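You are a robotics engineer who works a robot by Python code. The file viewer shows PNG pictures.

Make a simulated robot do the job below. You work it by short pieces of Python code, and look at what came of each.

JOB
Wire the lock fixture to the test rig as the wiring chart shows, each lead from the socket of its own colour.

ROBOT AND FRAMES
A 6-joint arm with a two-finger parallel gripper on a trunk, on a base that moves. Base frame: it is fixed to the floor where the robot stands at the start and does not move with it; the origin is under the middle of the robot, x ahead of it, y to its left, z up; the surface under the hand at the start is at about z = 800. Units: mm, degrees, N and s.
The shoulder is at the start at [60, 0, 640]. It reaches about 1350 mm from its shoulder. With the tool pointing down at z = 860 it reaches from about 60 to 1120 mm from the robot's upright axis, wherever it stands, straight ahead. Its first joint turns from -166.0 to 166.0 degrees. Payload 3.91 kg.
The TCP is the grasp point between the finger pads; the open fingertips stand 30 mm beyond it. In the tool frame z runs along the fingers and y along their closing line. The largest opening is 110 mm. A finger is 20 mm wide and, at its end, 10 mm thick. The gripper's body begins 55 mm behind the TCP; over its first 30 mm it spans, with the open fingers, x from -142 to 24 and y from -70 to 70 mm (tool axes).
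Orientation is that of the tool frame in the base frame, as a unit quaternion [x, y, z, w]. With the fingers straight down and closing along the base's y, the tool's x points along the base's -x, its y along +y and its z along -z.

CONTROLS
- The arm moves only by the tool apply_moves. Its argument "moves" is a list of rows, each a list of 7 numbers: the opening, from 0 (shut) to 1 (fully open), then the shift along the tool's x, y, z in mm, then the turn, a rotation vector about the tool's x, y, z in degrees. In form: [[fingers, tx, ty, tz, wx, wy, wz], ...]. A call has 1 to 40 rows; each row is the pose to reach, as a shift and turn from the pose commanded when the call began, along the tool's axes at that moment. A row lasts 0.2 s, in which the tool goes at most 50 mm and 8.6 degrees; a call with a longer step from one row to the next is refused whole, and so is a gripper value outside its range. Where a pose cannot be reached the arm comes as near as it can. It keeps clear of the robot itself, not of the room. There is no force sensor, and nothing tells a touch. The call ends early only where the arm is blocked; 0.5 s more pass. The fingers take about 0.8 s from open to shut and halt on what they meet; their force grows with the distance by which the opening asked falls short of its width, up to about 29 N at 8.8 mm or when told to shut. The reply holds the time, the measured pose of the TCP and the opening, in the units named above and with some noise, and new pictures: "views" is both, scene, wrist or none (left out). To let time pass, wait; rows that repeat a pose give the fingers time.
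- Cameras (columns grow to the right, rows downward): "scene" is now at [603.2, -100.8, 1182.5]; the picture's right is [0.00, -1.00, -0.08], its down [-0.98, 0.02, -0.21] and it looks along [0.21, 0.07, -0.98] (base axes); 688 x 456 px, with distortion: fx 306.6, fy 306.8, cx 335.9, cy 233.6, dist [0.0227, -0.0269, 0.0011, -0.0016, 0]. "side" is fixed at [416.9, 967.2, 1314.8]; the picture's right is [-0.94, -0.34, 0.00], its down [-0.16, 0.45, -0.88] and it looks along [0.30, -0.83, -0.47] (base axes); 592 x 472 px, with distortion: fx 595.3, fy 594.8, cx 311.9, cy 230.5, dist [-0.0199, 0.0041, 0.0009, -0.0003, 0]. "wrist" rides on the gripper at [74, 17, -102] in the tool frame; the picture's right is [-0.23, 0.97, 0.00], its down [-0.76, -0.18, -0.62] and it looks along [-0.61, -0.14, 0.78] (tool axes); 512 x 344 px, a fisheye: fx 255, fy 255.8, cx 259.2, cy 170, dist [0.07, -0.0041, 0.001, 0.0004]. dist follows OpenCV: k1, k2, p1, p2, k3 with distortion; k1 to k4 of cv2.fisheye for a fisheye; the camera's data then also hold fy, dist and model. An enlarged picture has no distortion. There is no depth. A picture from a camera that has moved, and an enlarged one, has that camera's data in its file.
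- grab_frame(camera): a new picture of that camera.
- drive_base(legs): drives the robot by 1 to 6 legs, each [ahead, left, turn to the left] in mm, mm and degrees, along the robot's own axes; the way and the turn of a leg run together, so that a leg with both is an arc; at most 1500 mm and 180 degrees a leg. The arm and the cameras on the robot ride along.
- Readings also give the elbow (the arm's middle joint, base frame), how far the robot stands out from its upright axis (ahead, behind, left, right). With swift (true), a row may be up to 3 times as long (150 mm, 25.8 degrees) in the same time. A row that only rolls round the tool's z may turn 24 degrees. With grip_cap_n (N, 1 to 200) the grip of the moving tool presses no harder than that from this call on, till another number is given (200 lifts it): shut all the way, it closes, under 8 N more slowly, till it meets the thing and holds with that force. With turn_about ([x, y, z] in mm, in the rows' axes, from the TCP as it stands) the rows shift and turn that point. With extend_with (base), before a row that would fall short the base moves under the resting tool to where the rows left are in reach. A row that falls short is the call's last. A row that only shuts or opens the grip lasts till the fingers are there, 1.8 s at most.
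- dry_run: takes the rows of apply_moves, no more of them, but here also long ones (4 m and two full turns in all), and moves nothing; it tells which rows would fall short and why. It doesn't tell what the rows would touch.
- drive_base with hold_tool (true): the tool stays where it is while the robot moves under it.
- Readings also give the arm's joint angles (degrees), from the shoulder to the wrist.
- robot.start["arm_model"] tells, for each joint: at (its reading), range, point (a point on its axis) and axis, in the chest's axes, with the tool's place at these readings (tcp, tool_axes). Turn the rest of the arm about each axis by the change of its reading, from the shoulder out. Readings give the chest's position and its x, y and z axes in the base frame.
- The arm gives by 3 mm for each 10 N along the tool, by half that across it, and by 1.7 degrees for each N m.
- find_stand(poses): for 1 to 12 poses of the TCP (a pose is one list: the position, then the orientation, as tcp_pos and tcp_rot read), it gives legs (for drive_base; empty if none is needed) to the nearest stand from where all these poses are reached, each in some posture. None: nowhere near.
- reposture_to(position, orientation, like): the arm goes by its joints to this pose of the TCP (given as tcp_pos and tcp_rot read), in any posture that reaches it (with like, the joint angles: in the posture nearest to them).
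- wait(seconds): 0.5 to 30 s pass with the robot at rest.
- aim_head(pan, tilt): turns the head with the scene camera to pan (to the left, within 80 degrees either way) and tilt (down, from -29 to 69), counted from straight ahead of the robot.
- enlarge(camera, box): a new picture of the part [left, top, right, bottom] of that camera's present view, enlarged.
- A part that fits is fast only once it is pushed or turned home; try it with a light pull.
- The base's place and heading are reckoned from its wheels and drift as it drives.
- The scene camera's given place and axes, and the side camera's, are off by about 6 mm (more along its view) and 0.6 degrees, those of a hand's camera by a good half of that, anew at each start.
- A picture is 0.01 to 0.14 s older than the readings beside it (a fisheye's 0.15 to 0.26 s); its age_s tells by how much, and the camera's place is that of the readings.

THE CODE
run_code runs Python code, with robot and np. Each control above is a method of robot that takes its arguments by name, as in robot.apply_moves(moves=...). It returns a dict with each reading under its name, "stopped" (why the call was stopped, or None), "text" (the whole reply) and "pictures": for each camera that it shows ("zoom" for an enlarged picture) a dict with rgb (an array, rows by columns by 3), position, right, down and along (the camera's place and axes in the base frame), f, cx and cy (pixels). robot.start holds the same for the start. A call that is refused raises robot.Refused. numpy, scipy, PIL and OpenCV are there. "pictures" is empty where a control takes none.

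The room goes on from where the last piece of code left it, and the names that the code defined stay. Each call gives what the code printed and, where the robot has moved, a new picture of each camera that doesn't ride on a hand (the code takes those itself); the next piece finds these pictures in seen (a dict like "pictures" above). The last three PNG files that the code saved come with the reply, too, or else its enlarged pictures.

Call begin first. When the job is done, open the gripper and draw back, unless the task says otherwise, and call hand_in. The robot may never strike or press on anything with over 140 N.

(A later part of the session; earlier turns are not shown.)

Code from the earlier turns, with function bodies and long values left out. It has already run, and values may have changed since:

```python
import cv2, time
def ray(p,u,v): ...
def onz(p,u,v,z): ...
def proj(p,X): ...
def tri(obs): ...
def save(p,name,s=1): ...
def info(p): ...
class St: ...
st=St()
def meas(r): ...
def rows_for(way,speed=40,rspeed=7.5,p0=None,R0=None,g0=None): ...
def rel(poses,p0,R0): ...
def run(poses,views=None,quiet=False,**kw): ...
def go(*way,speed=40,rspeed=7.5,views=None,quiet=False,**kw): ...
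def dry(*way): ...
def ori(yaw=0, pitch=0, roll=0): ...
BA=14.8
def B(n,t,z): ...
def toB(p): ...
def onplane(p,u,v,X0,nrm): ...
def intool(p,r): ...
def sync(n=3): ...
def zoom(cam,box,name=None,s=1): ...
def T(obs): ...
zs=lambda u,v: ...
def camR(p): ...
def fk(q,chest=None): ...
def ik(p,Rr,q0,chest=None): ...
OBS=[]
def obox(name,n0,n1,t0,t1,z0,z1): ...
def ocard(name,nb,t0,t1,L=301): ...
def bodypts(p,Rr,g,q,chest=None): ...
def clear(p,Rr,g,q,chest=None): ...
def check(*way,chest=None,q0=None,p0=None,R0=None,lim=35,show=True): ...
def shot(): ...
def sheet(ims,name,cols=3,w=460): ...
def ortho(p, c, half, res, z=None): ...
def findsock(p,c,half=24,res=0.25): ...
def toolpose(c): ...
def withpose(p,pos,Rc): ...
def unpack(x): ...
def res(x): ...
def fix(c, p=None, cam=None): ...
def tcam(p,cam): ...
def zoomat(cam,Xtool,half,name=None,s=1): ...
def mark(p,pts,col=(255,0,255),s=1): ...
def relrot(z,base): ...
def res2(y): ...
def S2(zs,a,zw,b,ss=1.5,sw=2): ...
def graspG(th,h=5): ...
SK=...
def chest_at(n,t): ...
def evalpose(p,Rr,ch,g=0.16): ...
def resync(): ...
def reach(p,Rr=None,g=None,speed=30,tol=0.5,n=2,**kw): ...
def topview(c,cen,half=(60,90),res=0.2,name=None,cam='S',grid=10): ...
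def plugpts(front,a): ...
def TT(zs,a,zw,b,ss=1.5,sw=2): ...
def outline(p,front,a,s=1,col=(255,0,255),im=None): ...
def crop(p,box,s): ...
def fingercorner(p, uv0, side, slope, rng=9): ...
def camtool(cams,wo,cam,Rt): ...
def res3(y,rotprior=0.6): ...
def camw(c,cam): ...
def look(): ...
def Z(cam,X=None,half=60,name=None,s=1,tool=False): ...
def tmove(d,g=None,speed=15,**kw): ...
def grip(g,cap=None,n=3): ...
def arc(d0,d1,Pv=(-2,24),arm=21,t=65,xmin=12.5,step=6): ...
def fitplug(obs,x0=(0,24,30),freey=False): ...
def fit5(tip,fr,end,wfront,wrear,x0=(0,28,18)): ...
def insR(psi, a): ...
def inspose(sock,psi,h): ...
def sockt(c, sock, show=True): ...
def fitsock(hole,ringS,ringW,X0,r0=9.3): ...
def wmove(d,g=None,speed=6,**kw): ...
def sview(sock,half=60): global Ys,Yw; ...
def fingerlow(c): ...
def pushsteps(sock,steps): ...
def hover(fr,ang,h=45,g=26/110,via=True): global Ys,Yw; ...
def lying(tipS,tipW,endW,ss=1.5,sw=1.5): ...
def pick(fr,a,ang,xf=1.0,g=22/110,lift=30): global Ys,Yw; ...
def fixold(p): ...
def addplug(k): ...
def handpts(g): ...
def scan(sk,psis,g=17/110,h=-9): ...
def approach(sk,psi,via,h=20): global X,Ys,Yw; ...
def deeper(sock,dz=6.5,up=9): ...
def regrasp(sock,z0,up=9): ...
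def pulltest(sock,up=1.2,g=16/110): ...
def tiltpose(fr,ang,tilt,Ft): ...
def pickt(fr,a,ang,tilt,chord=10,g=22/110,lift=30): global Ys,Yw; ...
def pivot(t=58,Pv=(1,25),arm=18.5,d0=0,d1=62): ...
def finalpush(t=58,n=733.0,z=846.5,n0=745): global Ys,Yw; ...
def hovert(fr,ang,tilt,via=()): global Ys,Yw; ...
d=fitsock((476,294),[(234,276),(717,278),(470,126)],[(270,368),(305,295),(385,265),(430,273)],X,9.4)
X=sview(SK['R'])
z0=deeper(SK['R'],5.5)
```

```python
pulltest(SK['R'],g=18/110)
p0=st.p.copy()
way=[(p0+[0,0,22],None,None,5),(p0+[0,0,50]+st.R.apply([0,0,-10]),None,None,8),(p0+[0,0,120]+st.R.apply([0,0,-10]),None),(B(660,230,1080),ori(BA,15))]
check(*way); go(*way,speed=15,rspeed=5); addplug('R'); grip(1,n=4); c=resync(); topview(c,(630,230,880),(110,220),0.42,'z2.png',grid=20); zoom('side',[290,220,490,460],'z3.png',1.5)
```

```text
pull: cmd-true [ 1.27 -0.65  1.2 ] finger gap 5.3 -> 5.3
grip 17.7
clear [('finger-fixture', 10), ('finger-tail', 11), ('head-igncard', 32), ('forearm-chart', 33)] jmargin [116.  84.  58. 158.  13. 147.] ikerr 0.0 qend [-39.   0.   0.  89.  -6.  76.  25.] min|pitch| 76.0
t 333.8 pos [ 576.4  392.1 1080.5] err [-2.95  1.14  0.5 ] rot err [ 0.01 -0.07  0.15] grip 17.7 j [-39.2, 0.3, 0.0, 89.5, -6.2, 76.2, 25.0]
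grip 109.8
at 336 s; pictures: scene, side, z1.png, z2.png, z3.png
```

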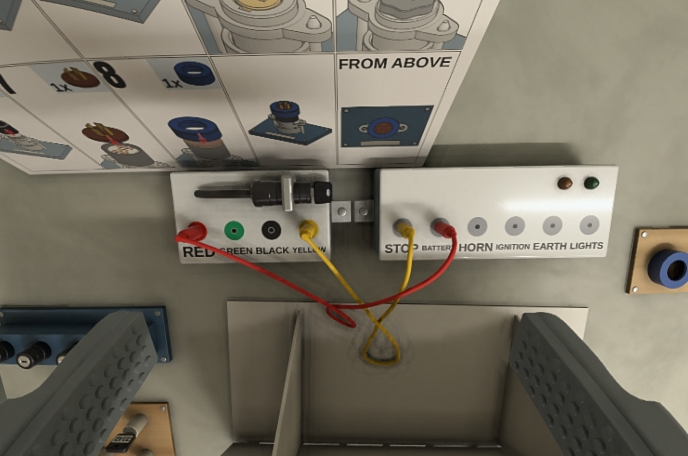

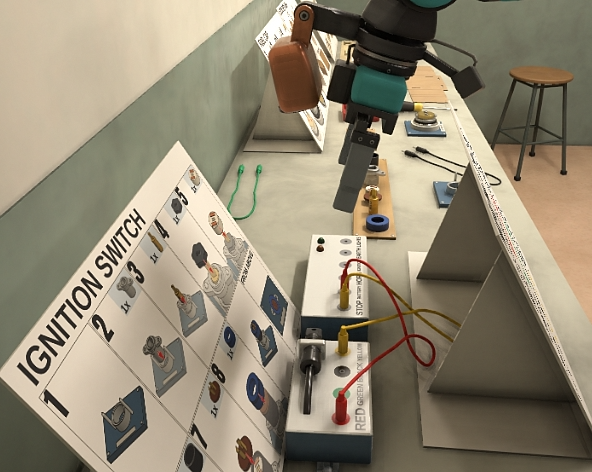

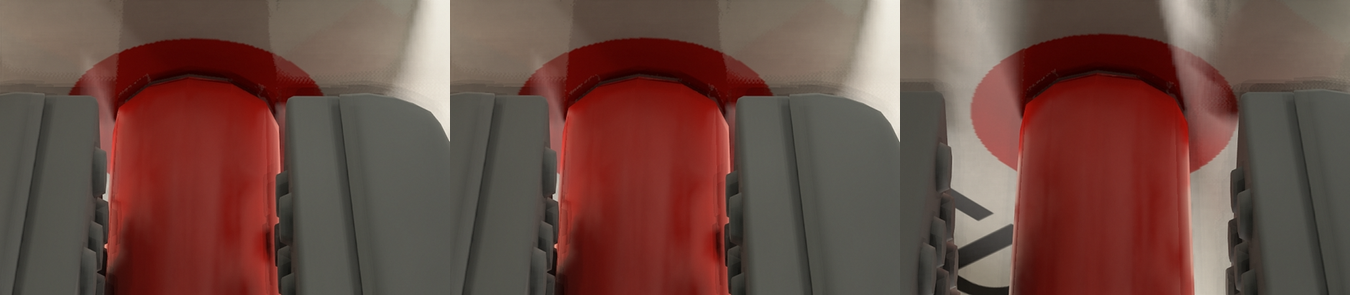

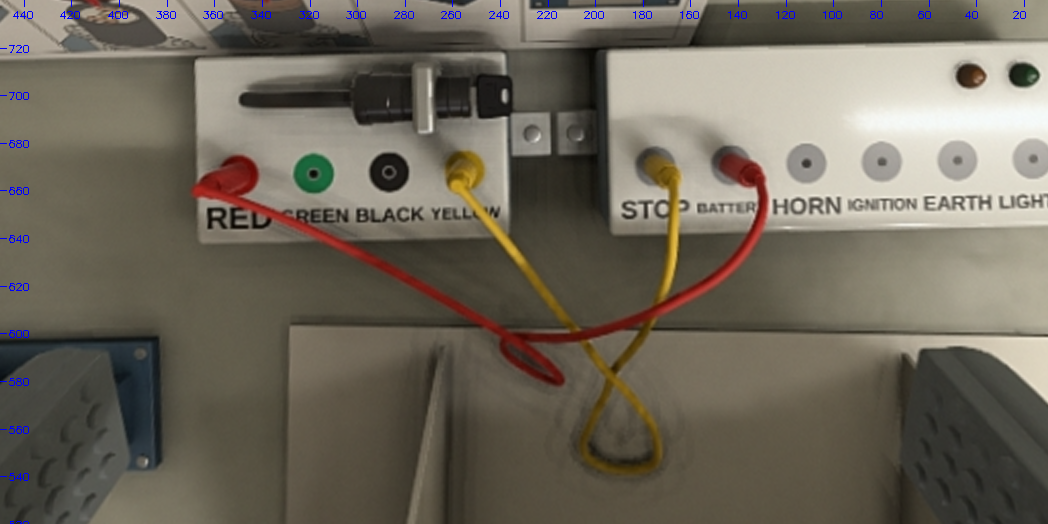

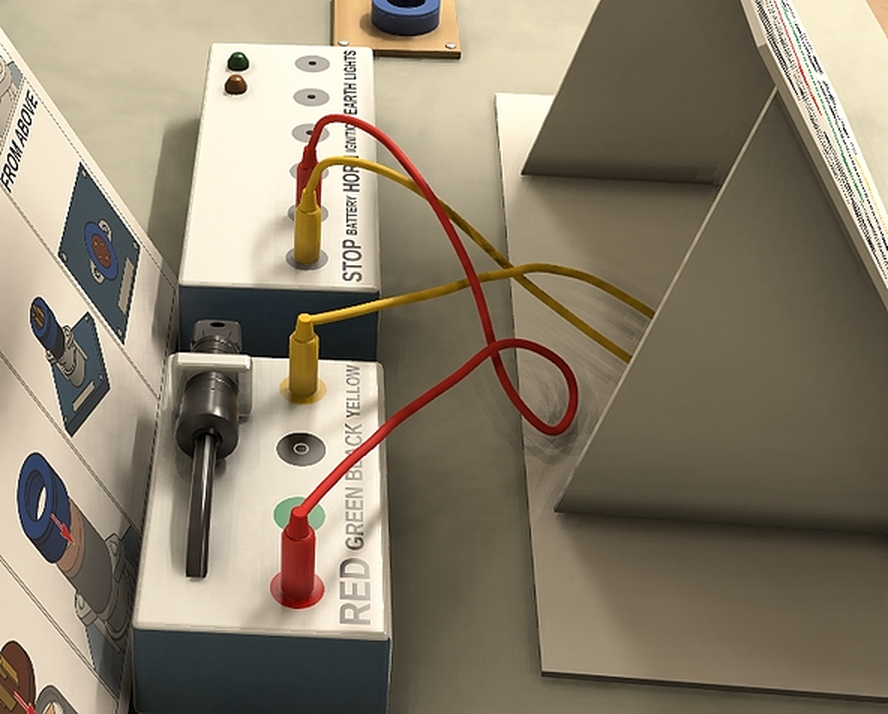

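```python
way=[(B(680,0,1150),ori(BA,15)),(B(620,-300,1150),ori(BA,20)),(B(520,-440,1080),ori(BA,24))]
check(*way); go(*way,speed=30); c=resync(); topview(c,(500,-450,806),(200,260),0.5,'z2.png',grid=20)
```

```text
clear [] jmargin [127.  80.  53. 145.  33. 120.] ikerr 0.0 qend [ 34.  -2.   0.  94.  19.  73. -52.] min|pitch| 73.0
t 342.8 pos [ 617.6 -293.4 1079.9] err [ 2.46 -0.83 -0.1 ] rot err [-0.02 -0.23  0.35] grip 109.8 j [33.5, -2.6, 0.0, 93.8, 18.7, 72.9, -51.7]
at 343 s; pictures: scene, side, z2.png
```

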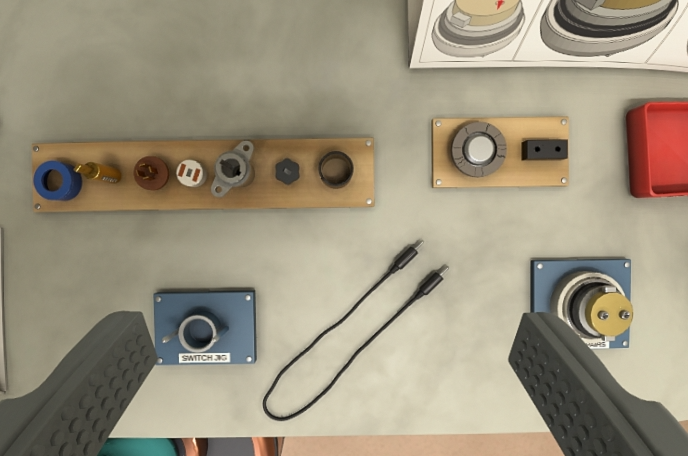

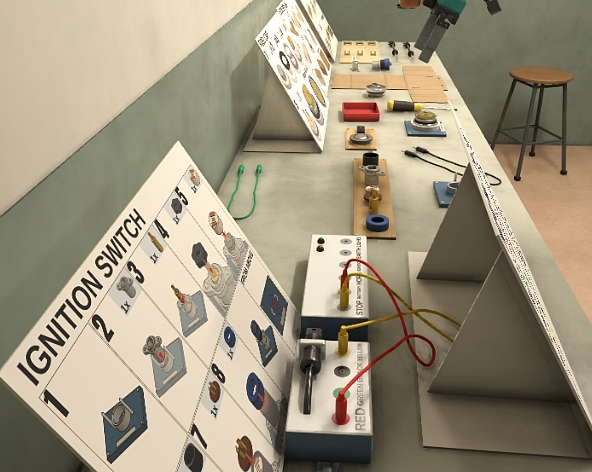

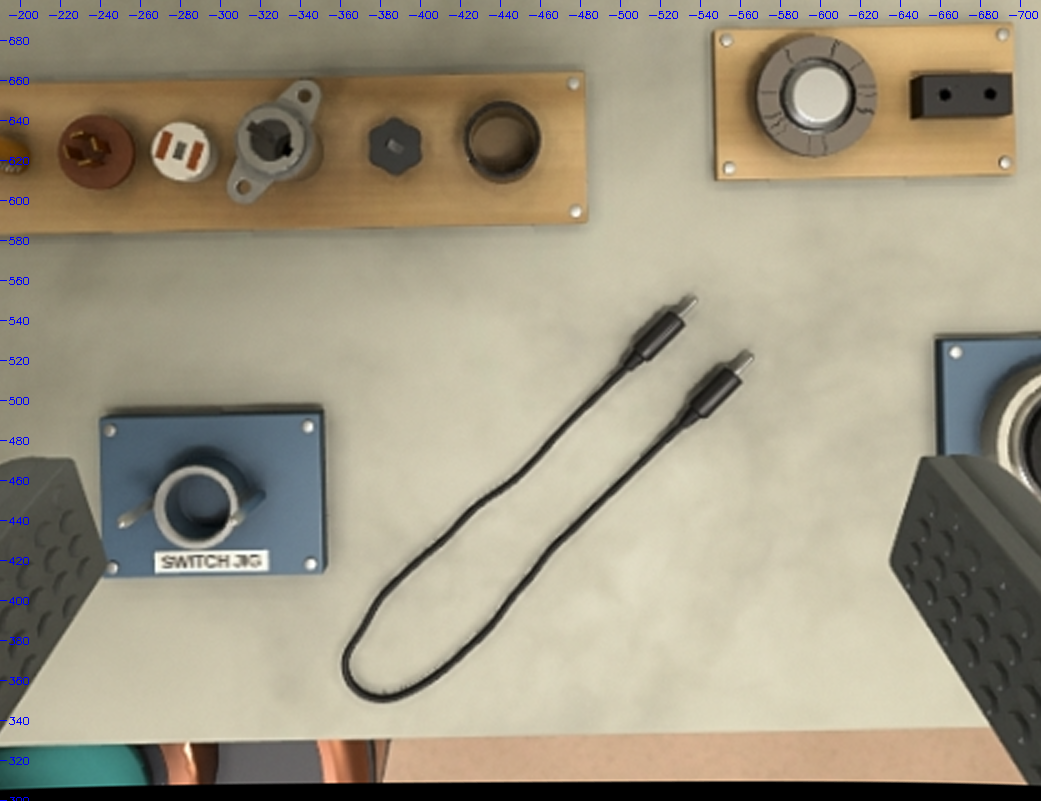

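```python
obox('capjig',440,532,-760,-655,800,875)
OBS[:]=[o for o in OBS if o[0] not in ('board2','jig','board')]
obox('board2',610,690,-700,-545,800,840); obox('jig',412,497,-355,-238,800,860); obox('board',582,665,-486,-100,800,812); obox('parts',598,655,-462,-115,800,860)
c=hover(B(543,-529,806),-45,h=40,g=24/110)
check((B(500,-480,1000),ori(BA-40,0)),(B(490,-470,1250),ori(BA-35,40)),(B(500,-470,1490),ori(BA-30,75)),(B(815,-330,1490),ori(BA-10,75)),(B(815,-330,1390),ori(BA-10,70)),(B(780,-50,1100),ori(BA,25)),(B(745,58,950),ori(BA)))
```

```text
clear [] jmargin [131.  82.  50. 148.  37. 125.] ikerr 0.0 qend [32. 12.  0. 97. -0. 71. -2.] min|pitch| 71.0
clear [] jmargin [126.  77.  40. 135.  32. 146.] ikerr 0.0 qend [-21.  10.   0.  92.  -0.  79.   6.] min|pitch| 44.0
at 346 s; pictures: scene, side, z2.png, z3.png
```

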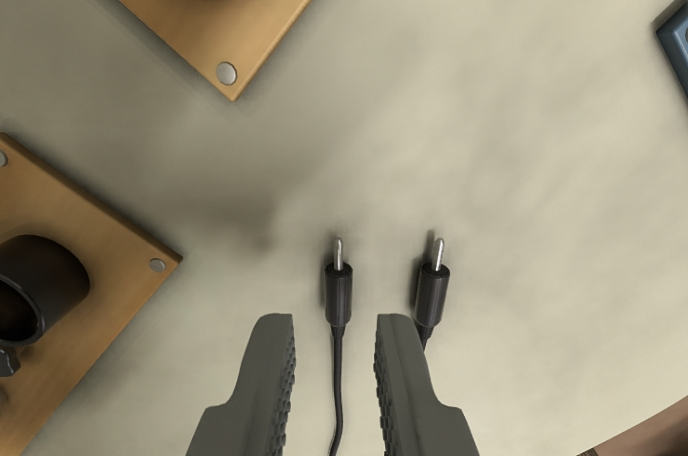

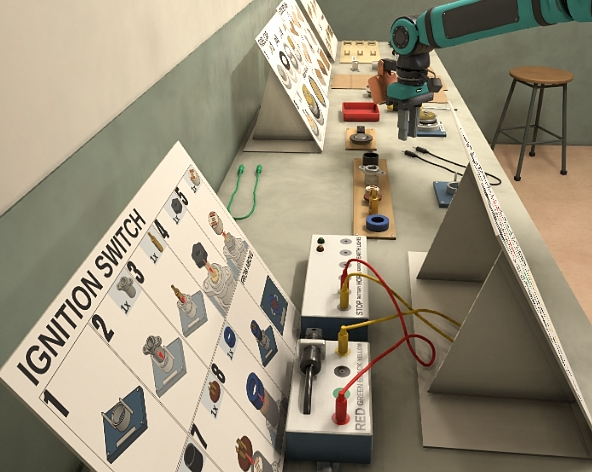

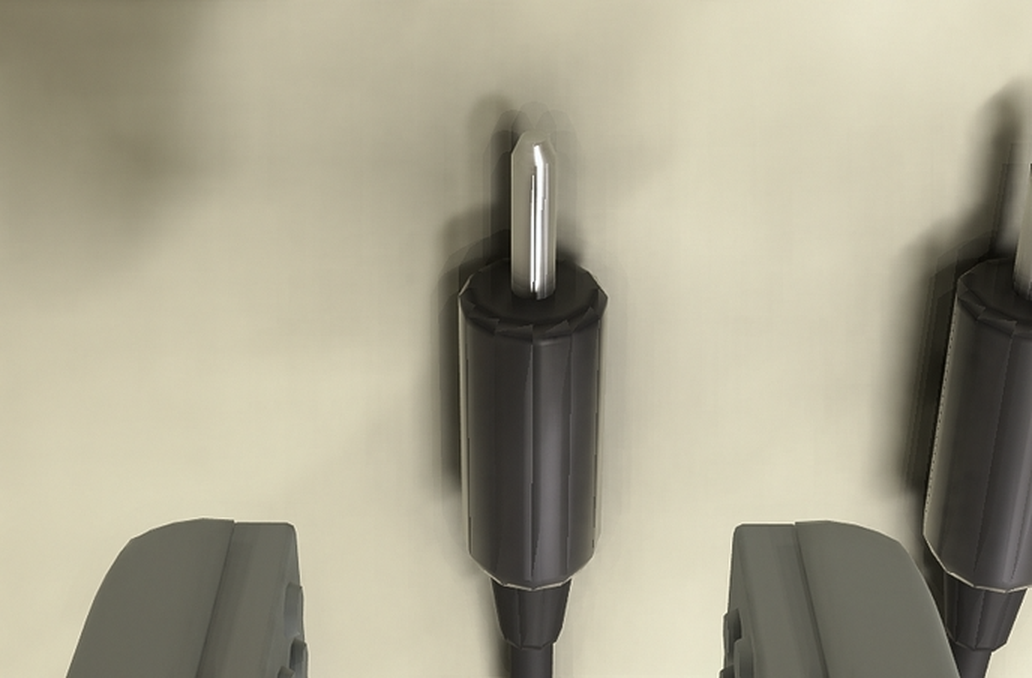

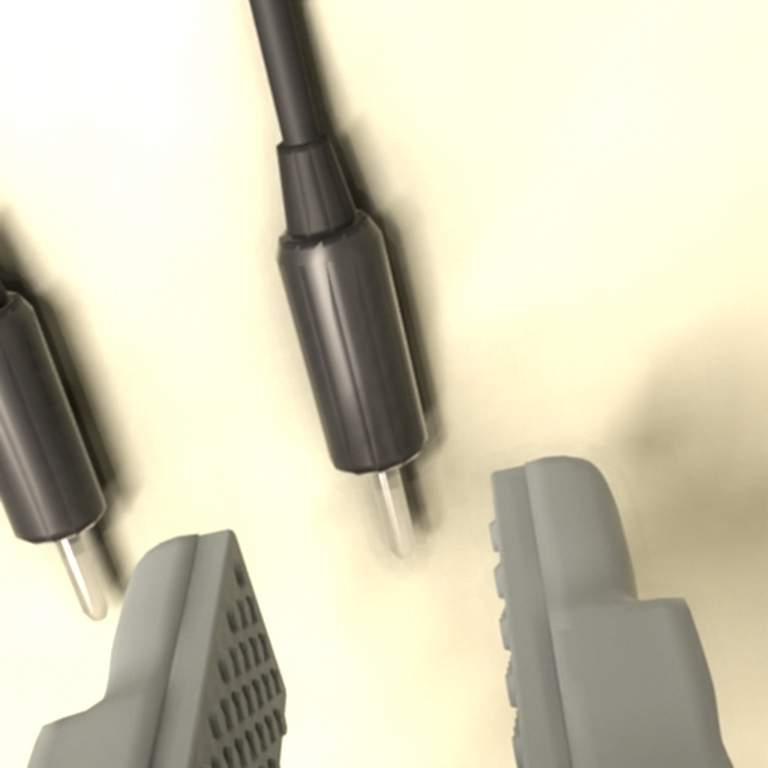

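```python
fr,a,ang=lying((534,135),(404,555),(302,141))
pick(fr,a,ang,xf=0.5,lift=25)
grip(0,20,2)
way=[(B(520,-510,1000),ori(BA-42,0)),(B(490,-510,1250),ori(BA-35,40))]
go(*way,speed=14,rspeed=4); c=look(); zoom('side',[340,0,520,220],'z2.png',1.5)
```

```text
tip [ 550.18 -538.93  805.91] [0.1, 0.1] len 49.5 ang -45.5
t 348.9 pos [ 658.8 -371.9  830.8] err [1.51 1.31 0.39] rot err [ 0.27 -0.31 -0.2 ] grip 21.6 j [32.1, 12.8, 0.0, 100.0, 0.5, 66.8, -1.5]
grip 10.8
10.8
grip 10.9
t 359.9 pos [ 606.  -367.6 1250.2] err [1.98 0.31 0.2 ] rot err [ 0.12  0.42 -0.14] grip 10.9 j [37.3, -3.7, 0.0, 79.8, 11.9, 65.8, -18.2]
at 360 s; pictures: scene, side, z1.png, z2.png
```

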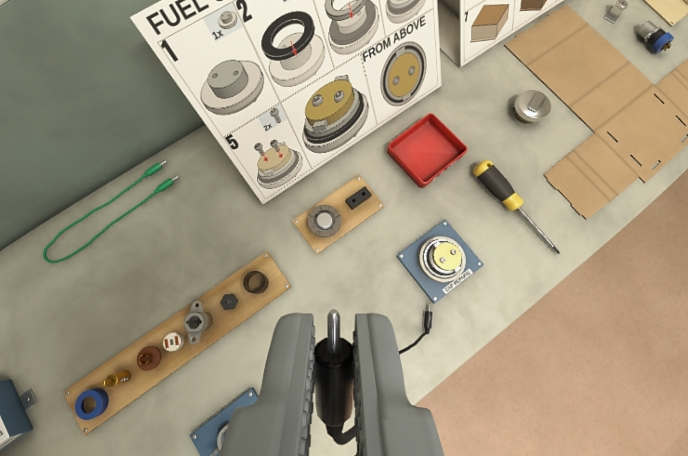

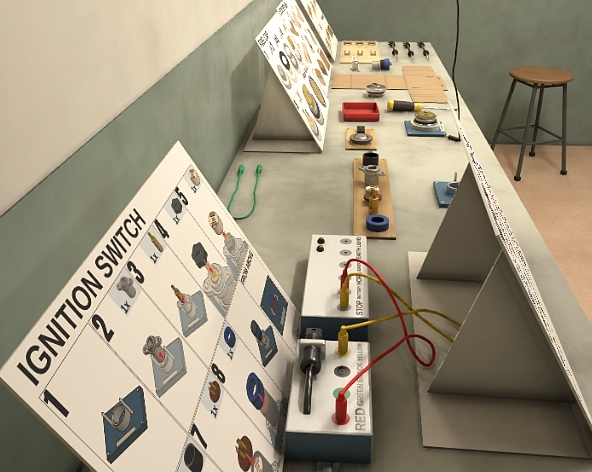

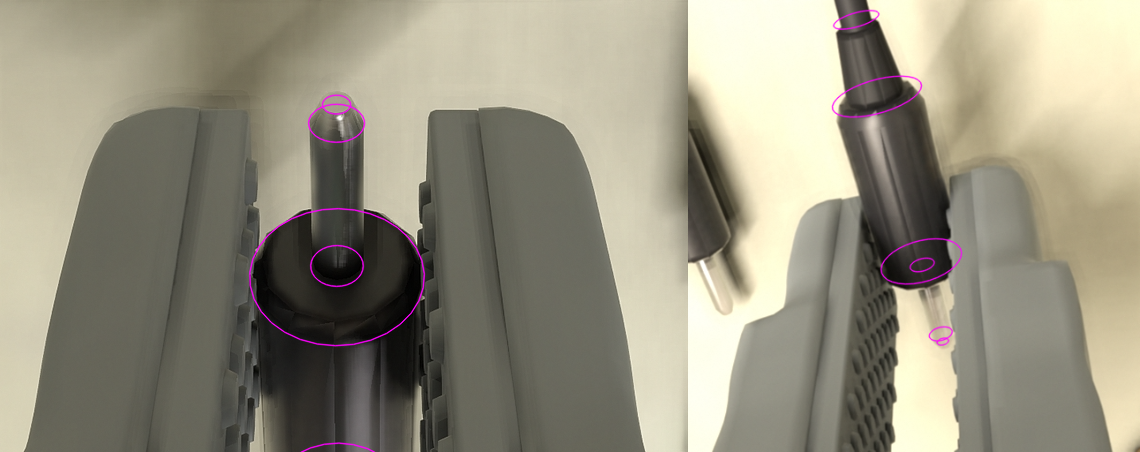

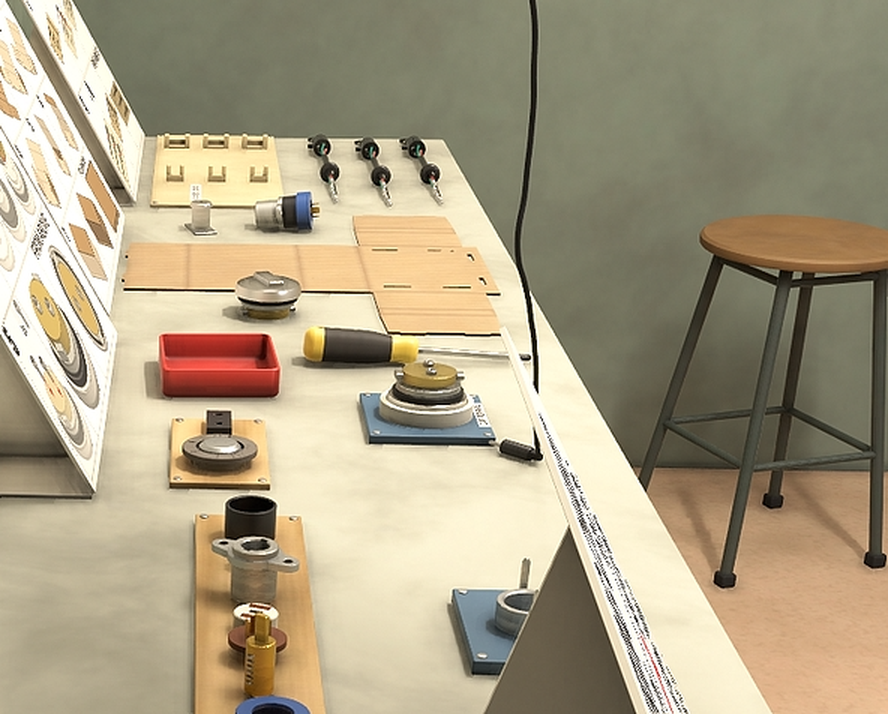

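```python
print(toB(onz(c['S'],427,334,806)),toB(onz(c['S'],429,305,806)))
e_=toB(onz(c['S'],427,334,806))
way=[(B(e_[0]+10,e_[1]+25,1300),ori(BA-35,55)),(B(e_[0]+5,e_[1]+25,1380),ori(BA-35,70)),(B(e_[0]+5,e_[1]+25,1480),ori(BA-35,75))]
check(*way); go(*way,speed=8,rspeed=3); robot.wait(seconds=2); c=look(); Zh=zoom('side',[380,0,560,200],'z2.png',1.5); save(c['W'],'w.png',2)
```

```text
[ 400.61 -623.65  806.  ] [ 434.03 -655.02  806.  ]
clear [] jmargin [110.  80.  60. 122.  51. 129.] ikerr 0.0 qend [ 54.  -0.   0.  62.  41.  54. -37.] min|pitch| 50.0
t 369.8 pos [ 550.6 -474.2 1479.3] err [ 5.52  0.98 -0.7 ] rot err [0.19 0.48 0.39] grip 10.9 j [53.3, -0.1, 0.0, 61.3, 40.5, 54.6, -36.2]
at 373 s; pictures: scene, side, z2.png, w.png
```

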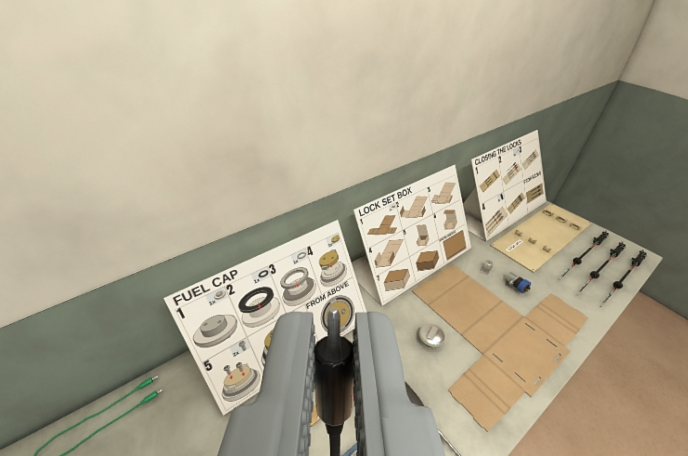

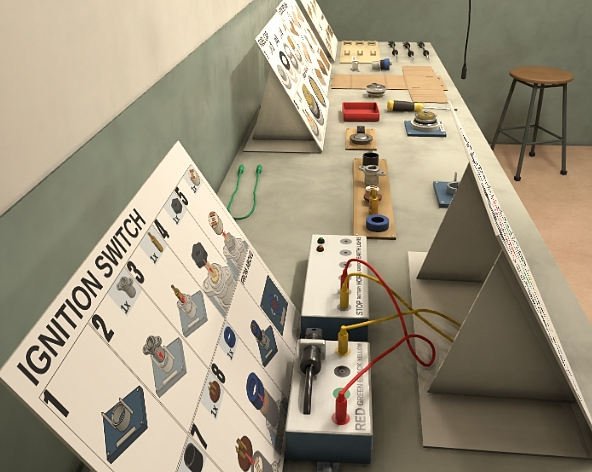

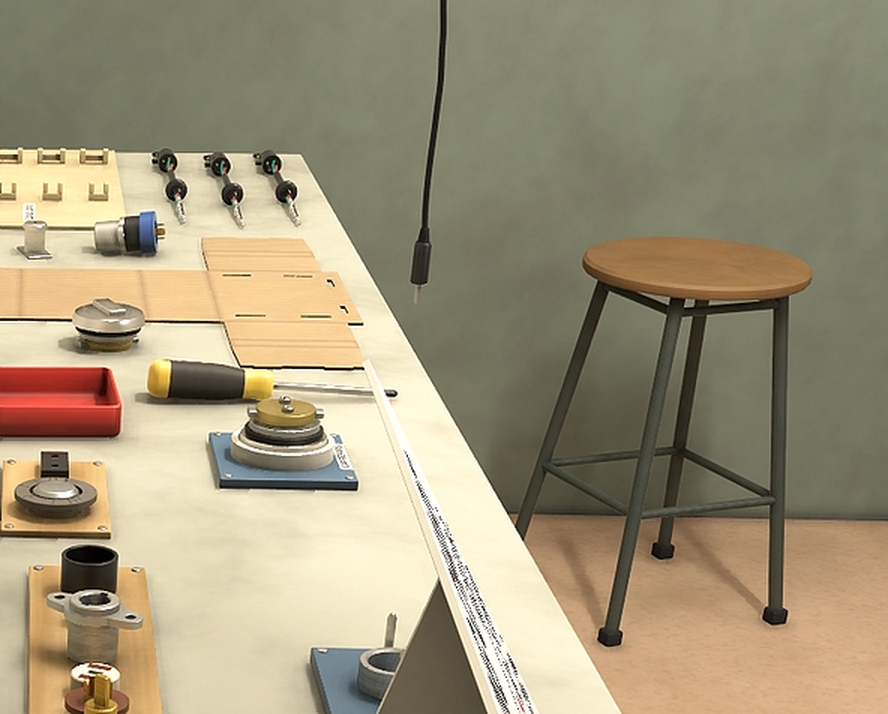

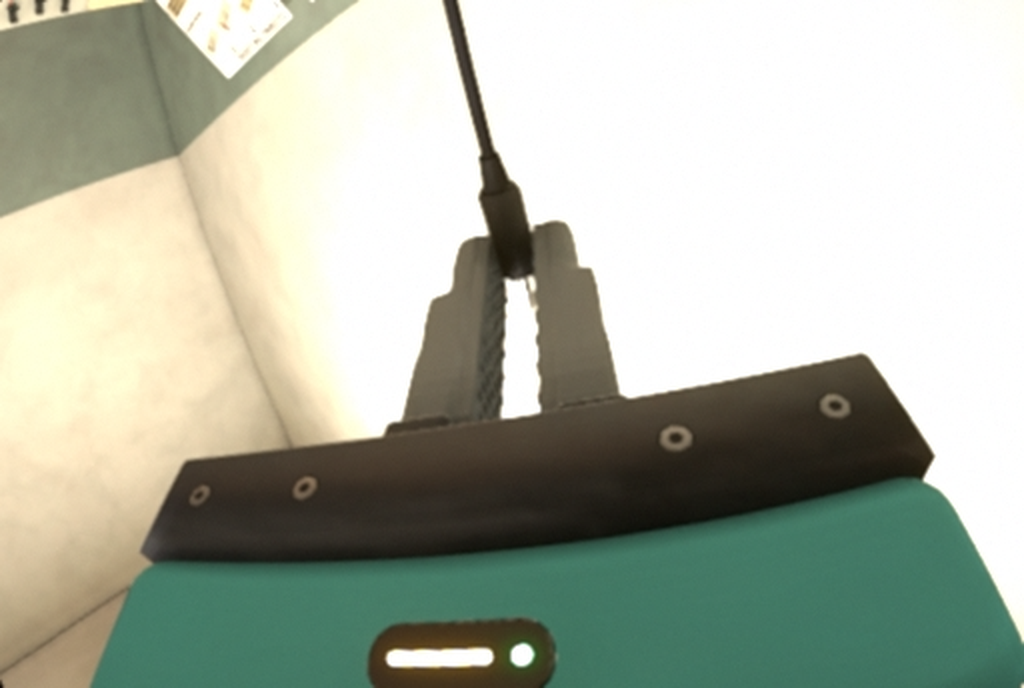

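```python
tt=toB(c['tp'])[1]
X=onplane(Zh,417/1.5,303/1.5,B(0,tt-5,0),B(0,1,0)); print('lower tip',toB(X))
assert X[2]>900
st.p,st.R=c['tp'].copy(),c['tR']
way=[(B(420,-590,1480),None,None,4),(B(560,-450,1480),ori(BA-20,75),None,10),(B(770,-320,1480),ori(BA-5,75),None,10),(B(790,-310,1480),ori(BA-5,75),None,4)]
check(*way); go(*way,rspeed=2); robot.wait(seconds=3); c=look(); Zh=zoom('side',[190,0,400,240],'z2.png',1.5)
```

```text
lower tip [ 411.45 -603.63  954.7 ]
clear [] jmargin [111.  82.  47. 124.  61. 136.] ikerr 0.0 qend [ 12.  11.   0.  49.  28.  50. -25.] min|pitch| 50.0
t 385.7 pos [ 842.7  -98.3 1480. ] err [-0.28 -0.39  0.  ] rot err [-0.18 -0.25 -0.12] grip 10.9 j [12.6, 10.1, 0.0, 49.1, 28.3, 50.2, -25.2]
at 390 s; pictures: scene, side, z2.png
```

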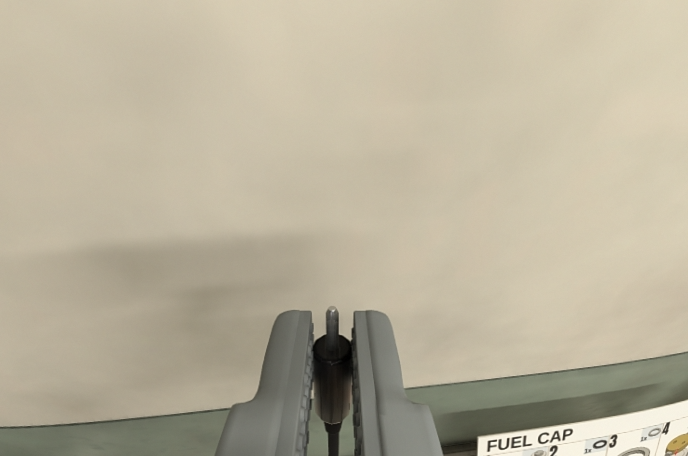

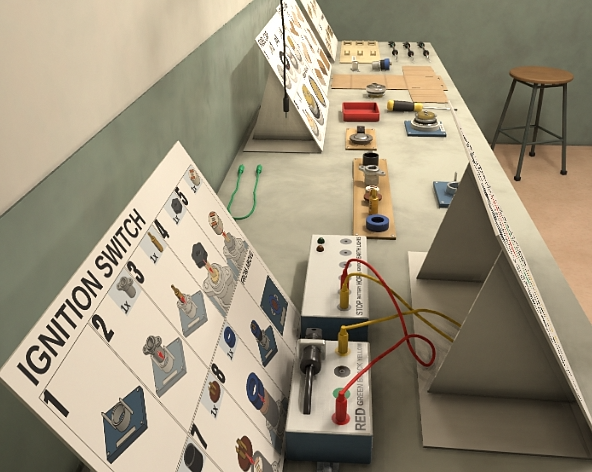

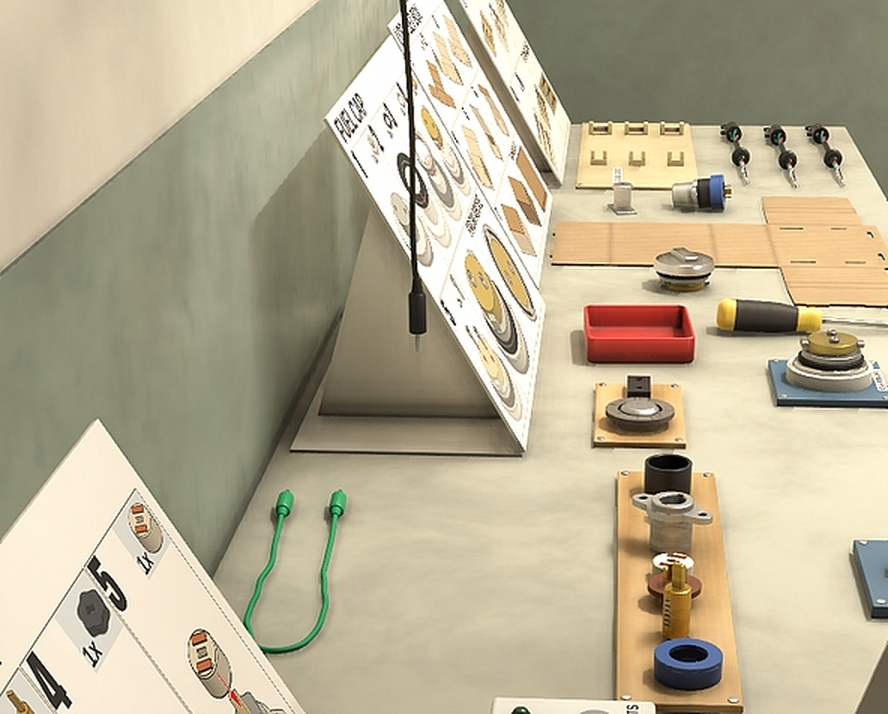

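```python
st.p,st.R=c['tp'].copy(),c['tR']
way=[(B(790,-315,1345),ori(BA-5,72),None,10),(B(788,-265,1285),ori(BA-5,65),None,7),(B(785,-120,1190),ori(BA-3,48),None,12),(B(770,10,1050),ori(BA,20),None,12),(B(746,58,950),ori(BA),None,12)]
check(*way); go(*way,rspeed=4); c=resync(); zoom('side',[220,130,420,320],'z2.png',1.5); save(c['W'],'w.png',2)
Ys=Z('scene',[-2,0,25],80,tool=True); Yw=Z('wrist',[5,0,25],55,tool=True)
F0=np.array([-0.5,0,24.5]); A_=outline(Ys['tool'],F0,[-1,0,0],1); B_=cv2.resize(outline(Yw['tool'],F0,[-1,0,0],1),(452,452)); save(np.hstack([A_,B_]),'z1.png')
```

```text
clear [] jmargin [143.  83.  49. 129.  36. 136.] ikerr 0.0 qend [-21.  10.   0.  92.  -0.  79.   6.] min|pitch| 39.0
t 405.0 pos [704.4 247.  950. ] err [-2.03  0.36  0.  ] rot err [-0.27  0.31  0.13] grip 10.9 j [-21.0, 9.3, 0.0, 91.8, -0.2, 79.0, 6.2]
at 406 s; pictures: scene, side, z2.png, w.png, z1.png
```

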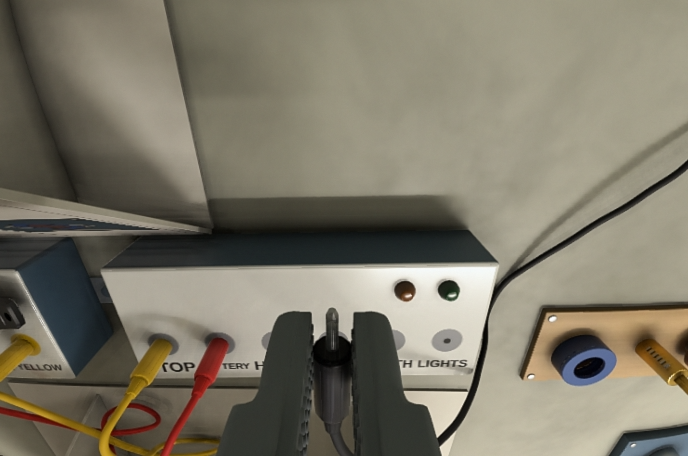

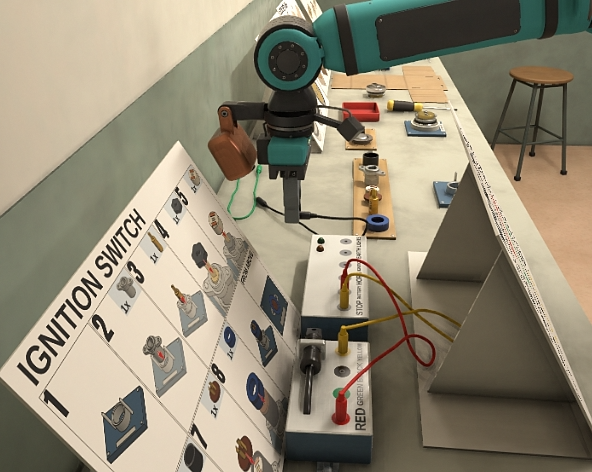

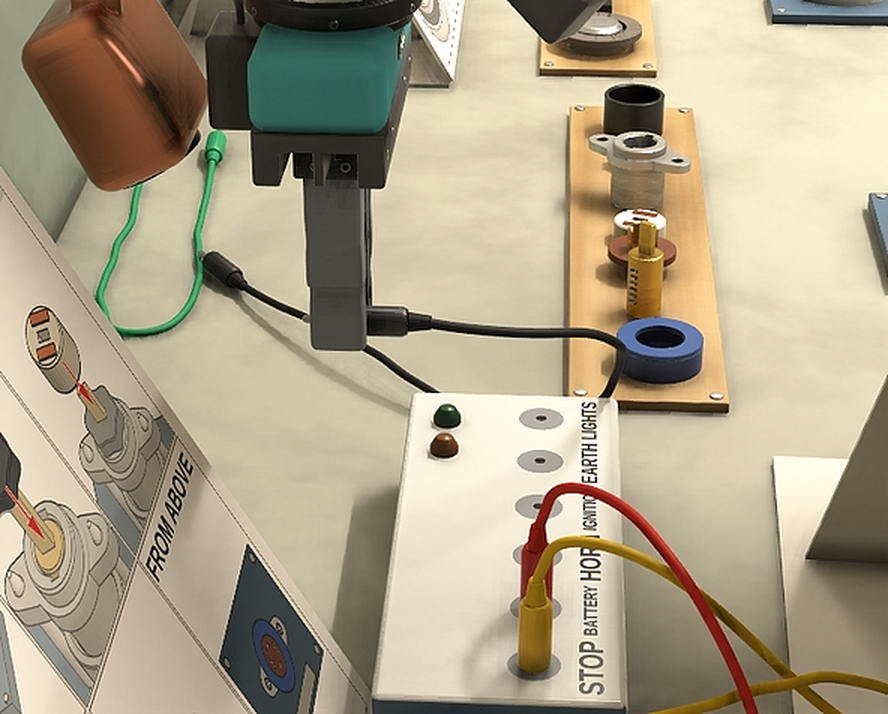

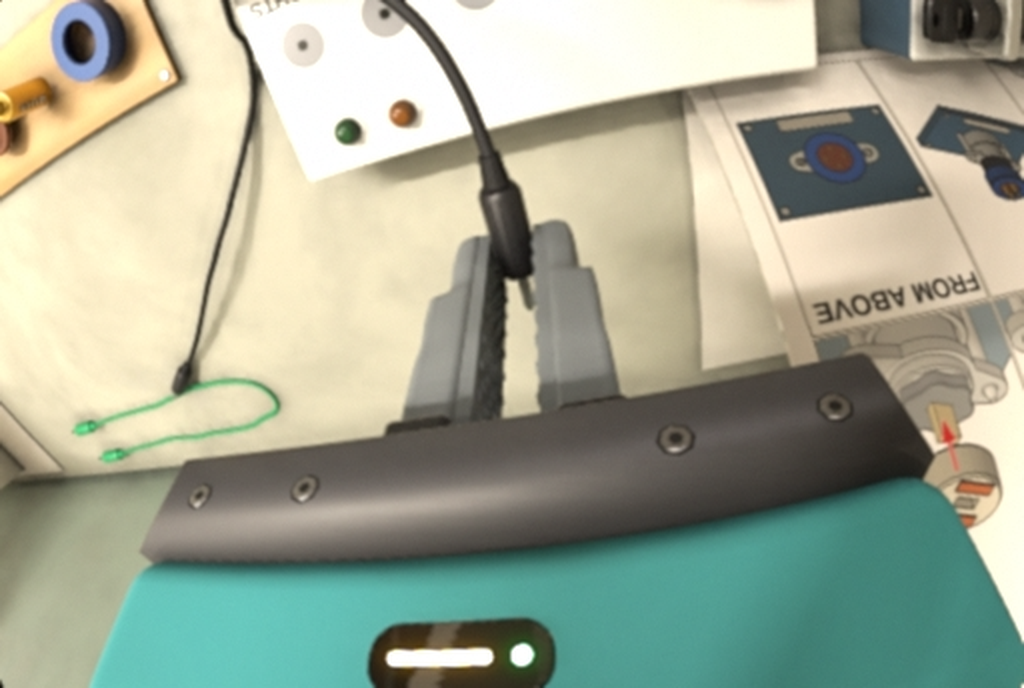

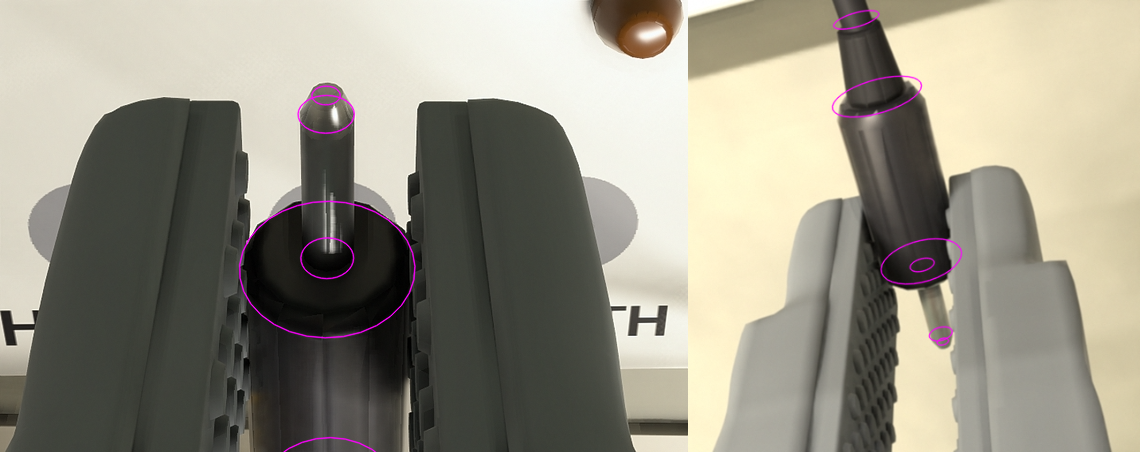

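```python
pivot(Pv=(1.5,24.3),arm=18.5,d0=0,d1=64)
finalpush(n0=743)
```

```text
arc end [738.4   59.34 854.5 ] cmd [737.5  58.  854.5]
push end [734.54  57.78 846.74]
11.3
at 420 s; pictures: scene, side, z2.png, z3.png
```

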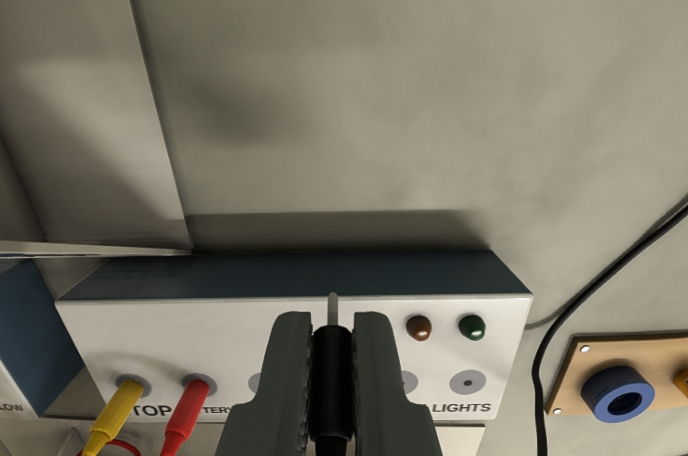

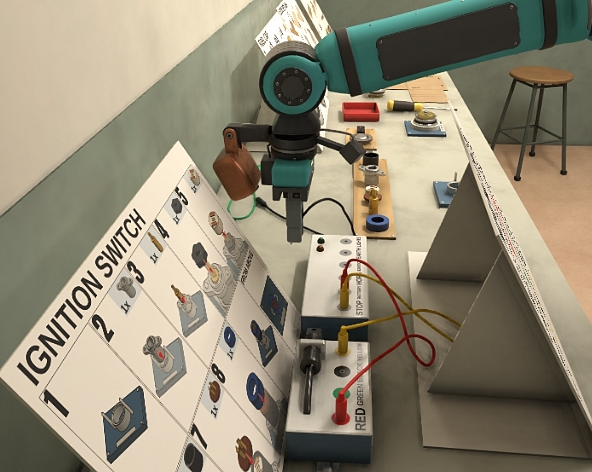

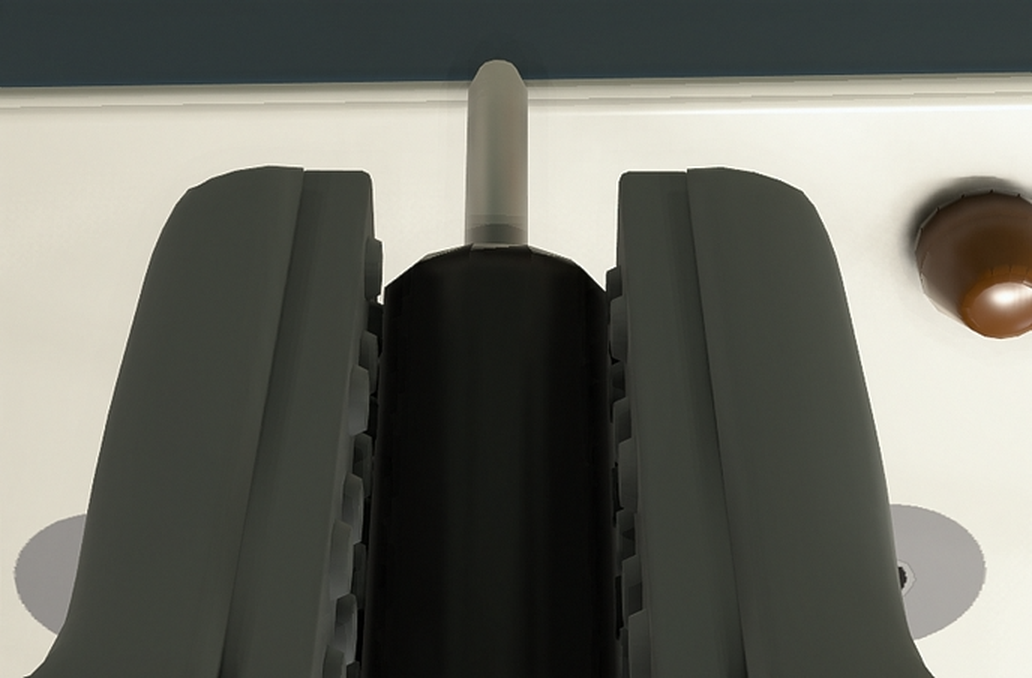

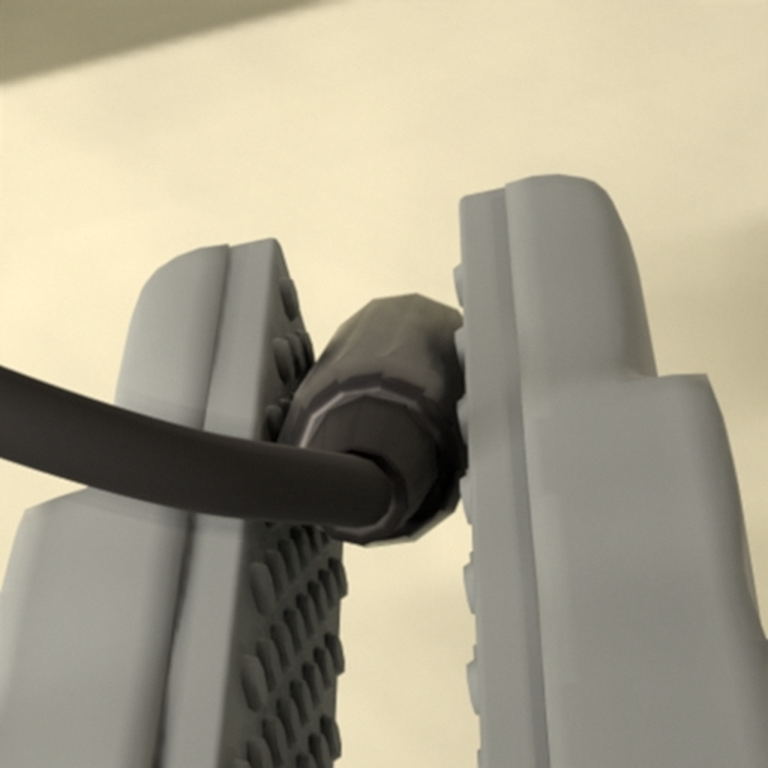

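```python
F,a_=fit5((498,59),(498,243),(358,496),(408,294),(383,545))
scan('IGNITION',(-40,-20,0,20))
approach('IGNITION',-15,[(B(720,58,965),ori(BA-5))])
```

```text
front [-2.22 -0.17 28.93] theta 20.0 ay -0.006 res 0.19
-40 [('head-lamps', 29)]
-20 []
0 [('finger-lamps', 28)]
20 [('head-igncard', 13), ('finger-lamps', 27)]
clear [('finger-rig', 31)] jmargin [143.  91.  50. 157.  18. 153.] ikerr 0.0 qend [-19.  10.   0.  97.   7.  92.  18.] min|pitch| 77.0
at [672.93  57.49 905.95] err [-0.36  0.06 -0.2 ] grip 11.3
at 426 s; pictures: scene, side, z1.png, z2.png, z3.png
```

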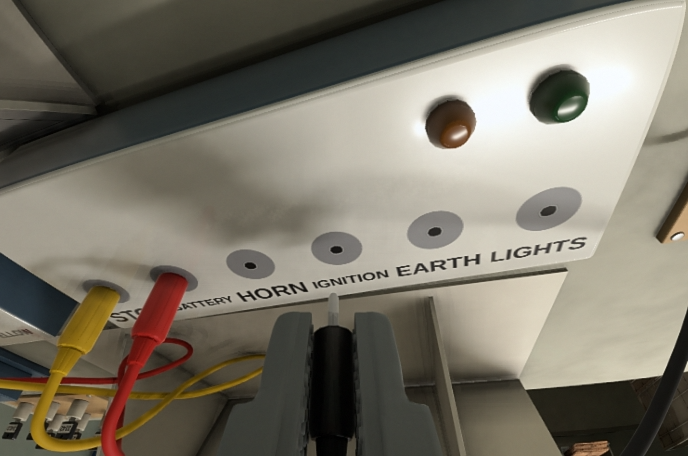

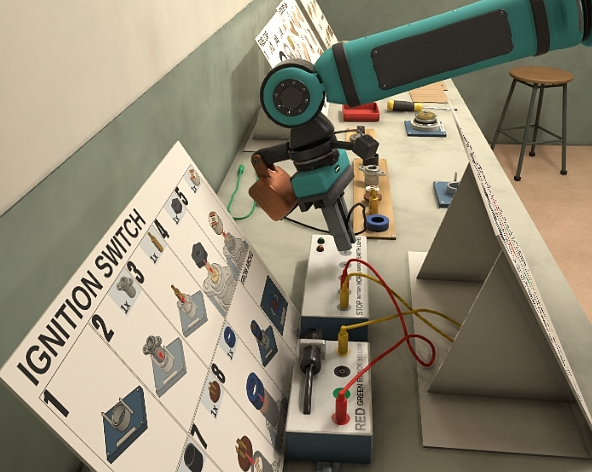

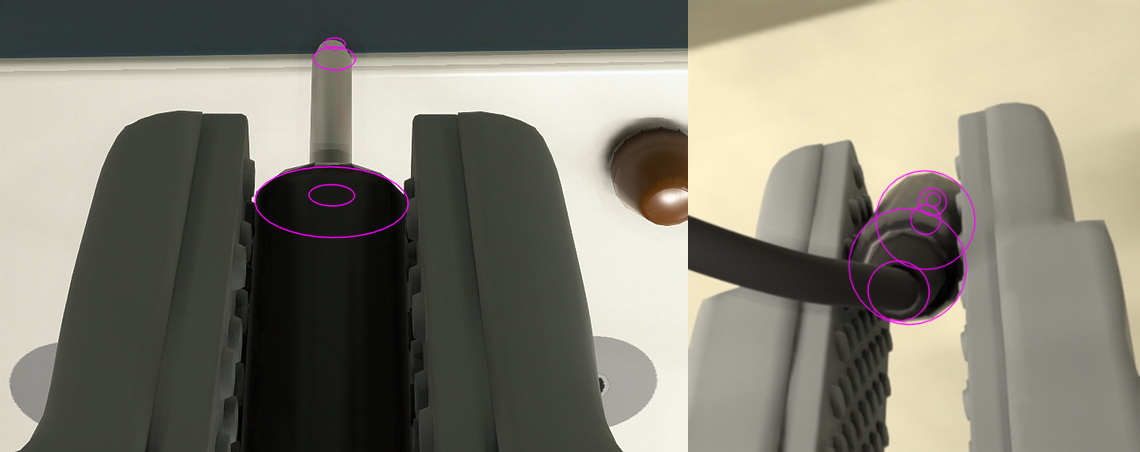

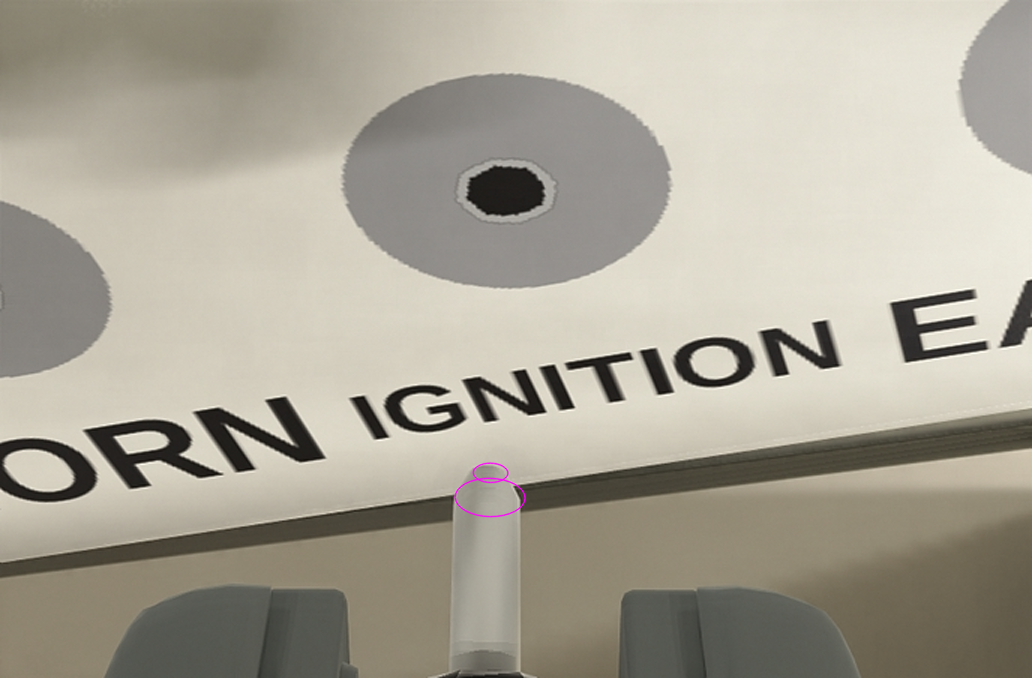

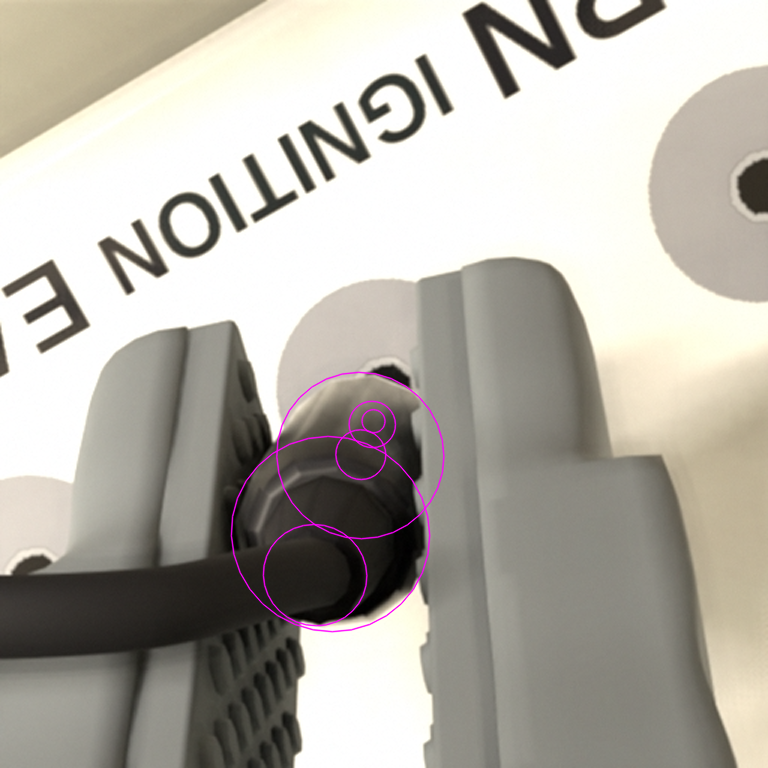

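```python
st.F=st.F+[0,0.15,0]
d=fitsock((506,190),[(342,180),(671,183),(506,73),(506,288)],[(277,388),(306,314),(385,279),(415,282)],X,9.4)
wmove(d+[0,0,2]); X=sview(SK['IGNITION'])
```

```text
socket [665.63  59.14 844.94] r 9.51 res [ 0.4  0.1 -1.2  1.   0.7  0.1  1.4  0.9 -0.5 -2.  -1.3  0.3  1.3] 
tip->socket (bench) [  0.37  -0.76 -19.1 ]
tip (nominal grasp) [665.86  59.09 846.78] grip 11.3
at 428 s; pictures: scene, side, z2.png, z3.png
```

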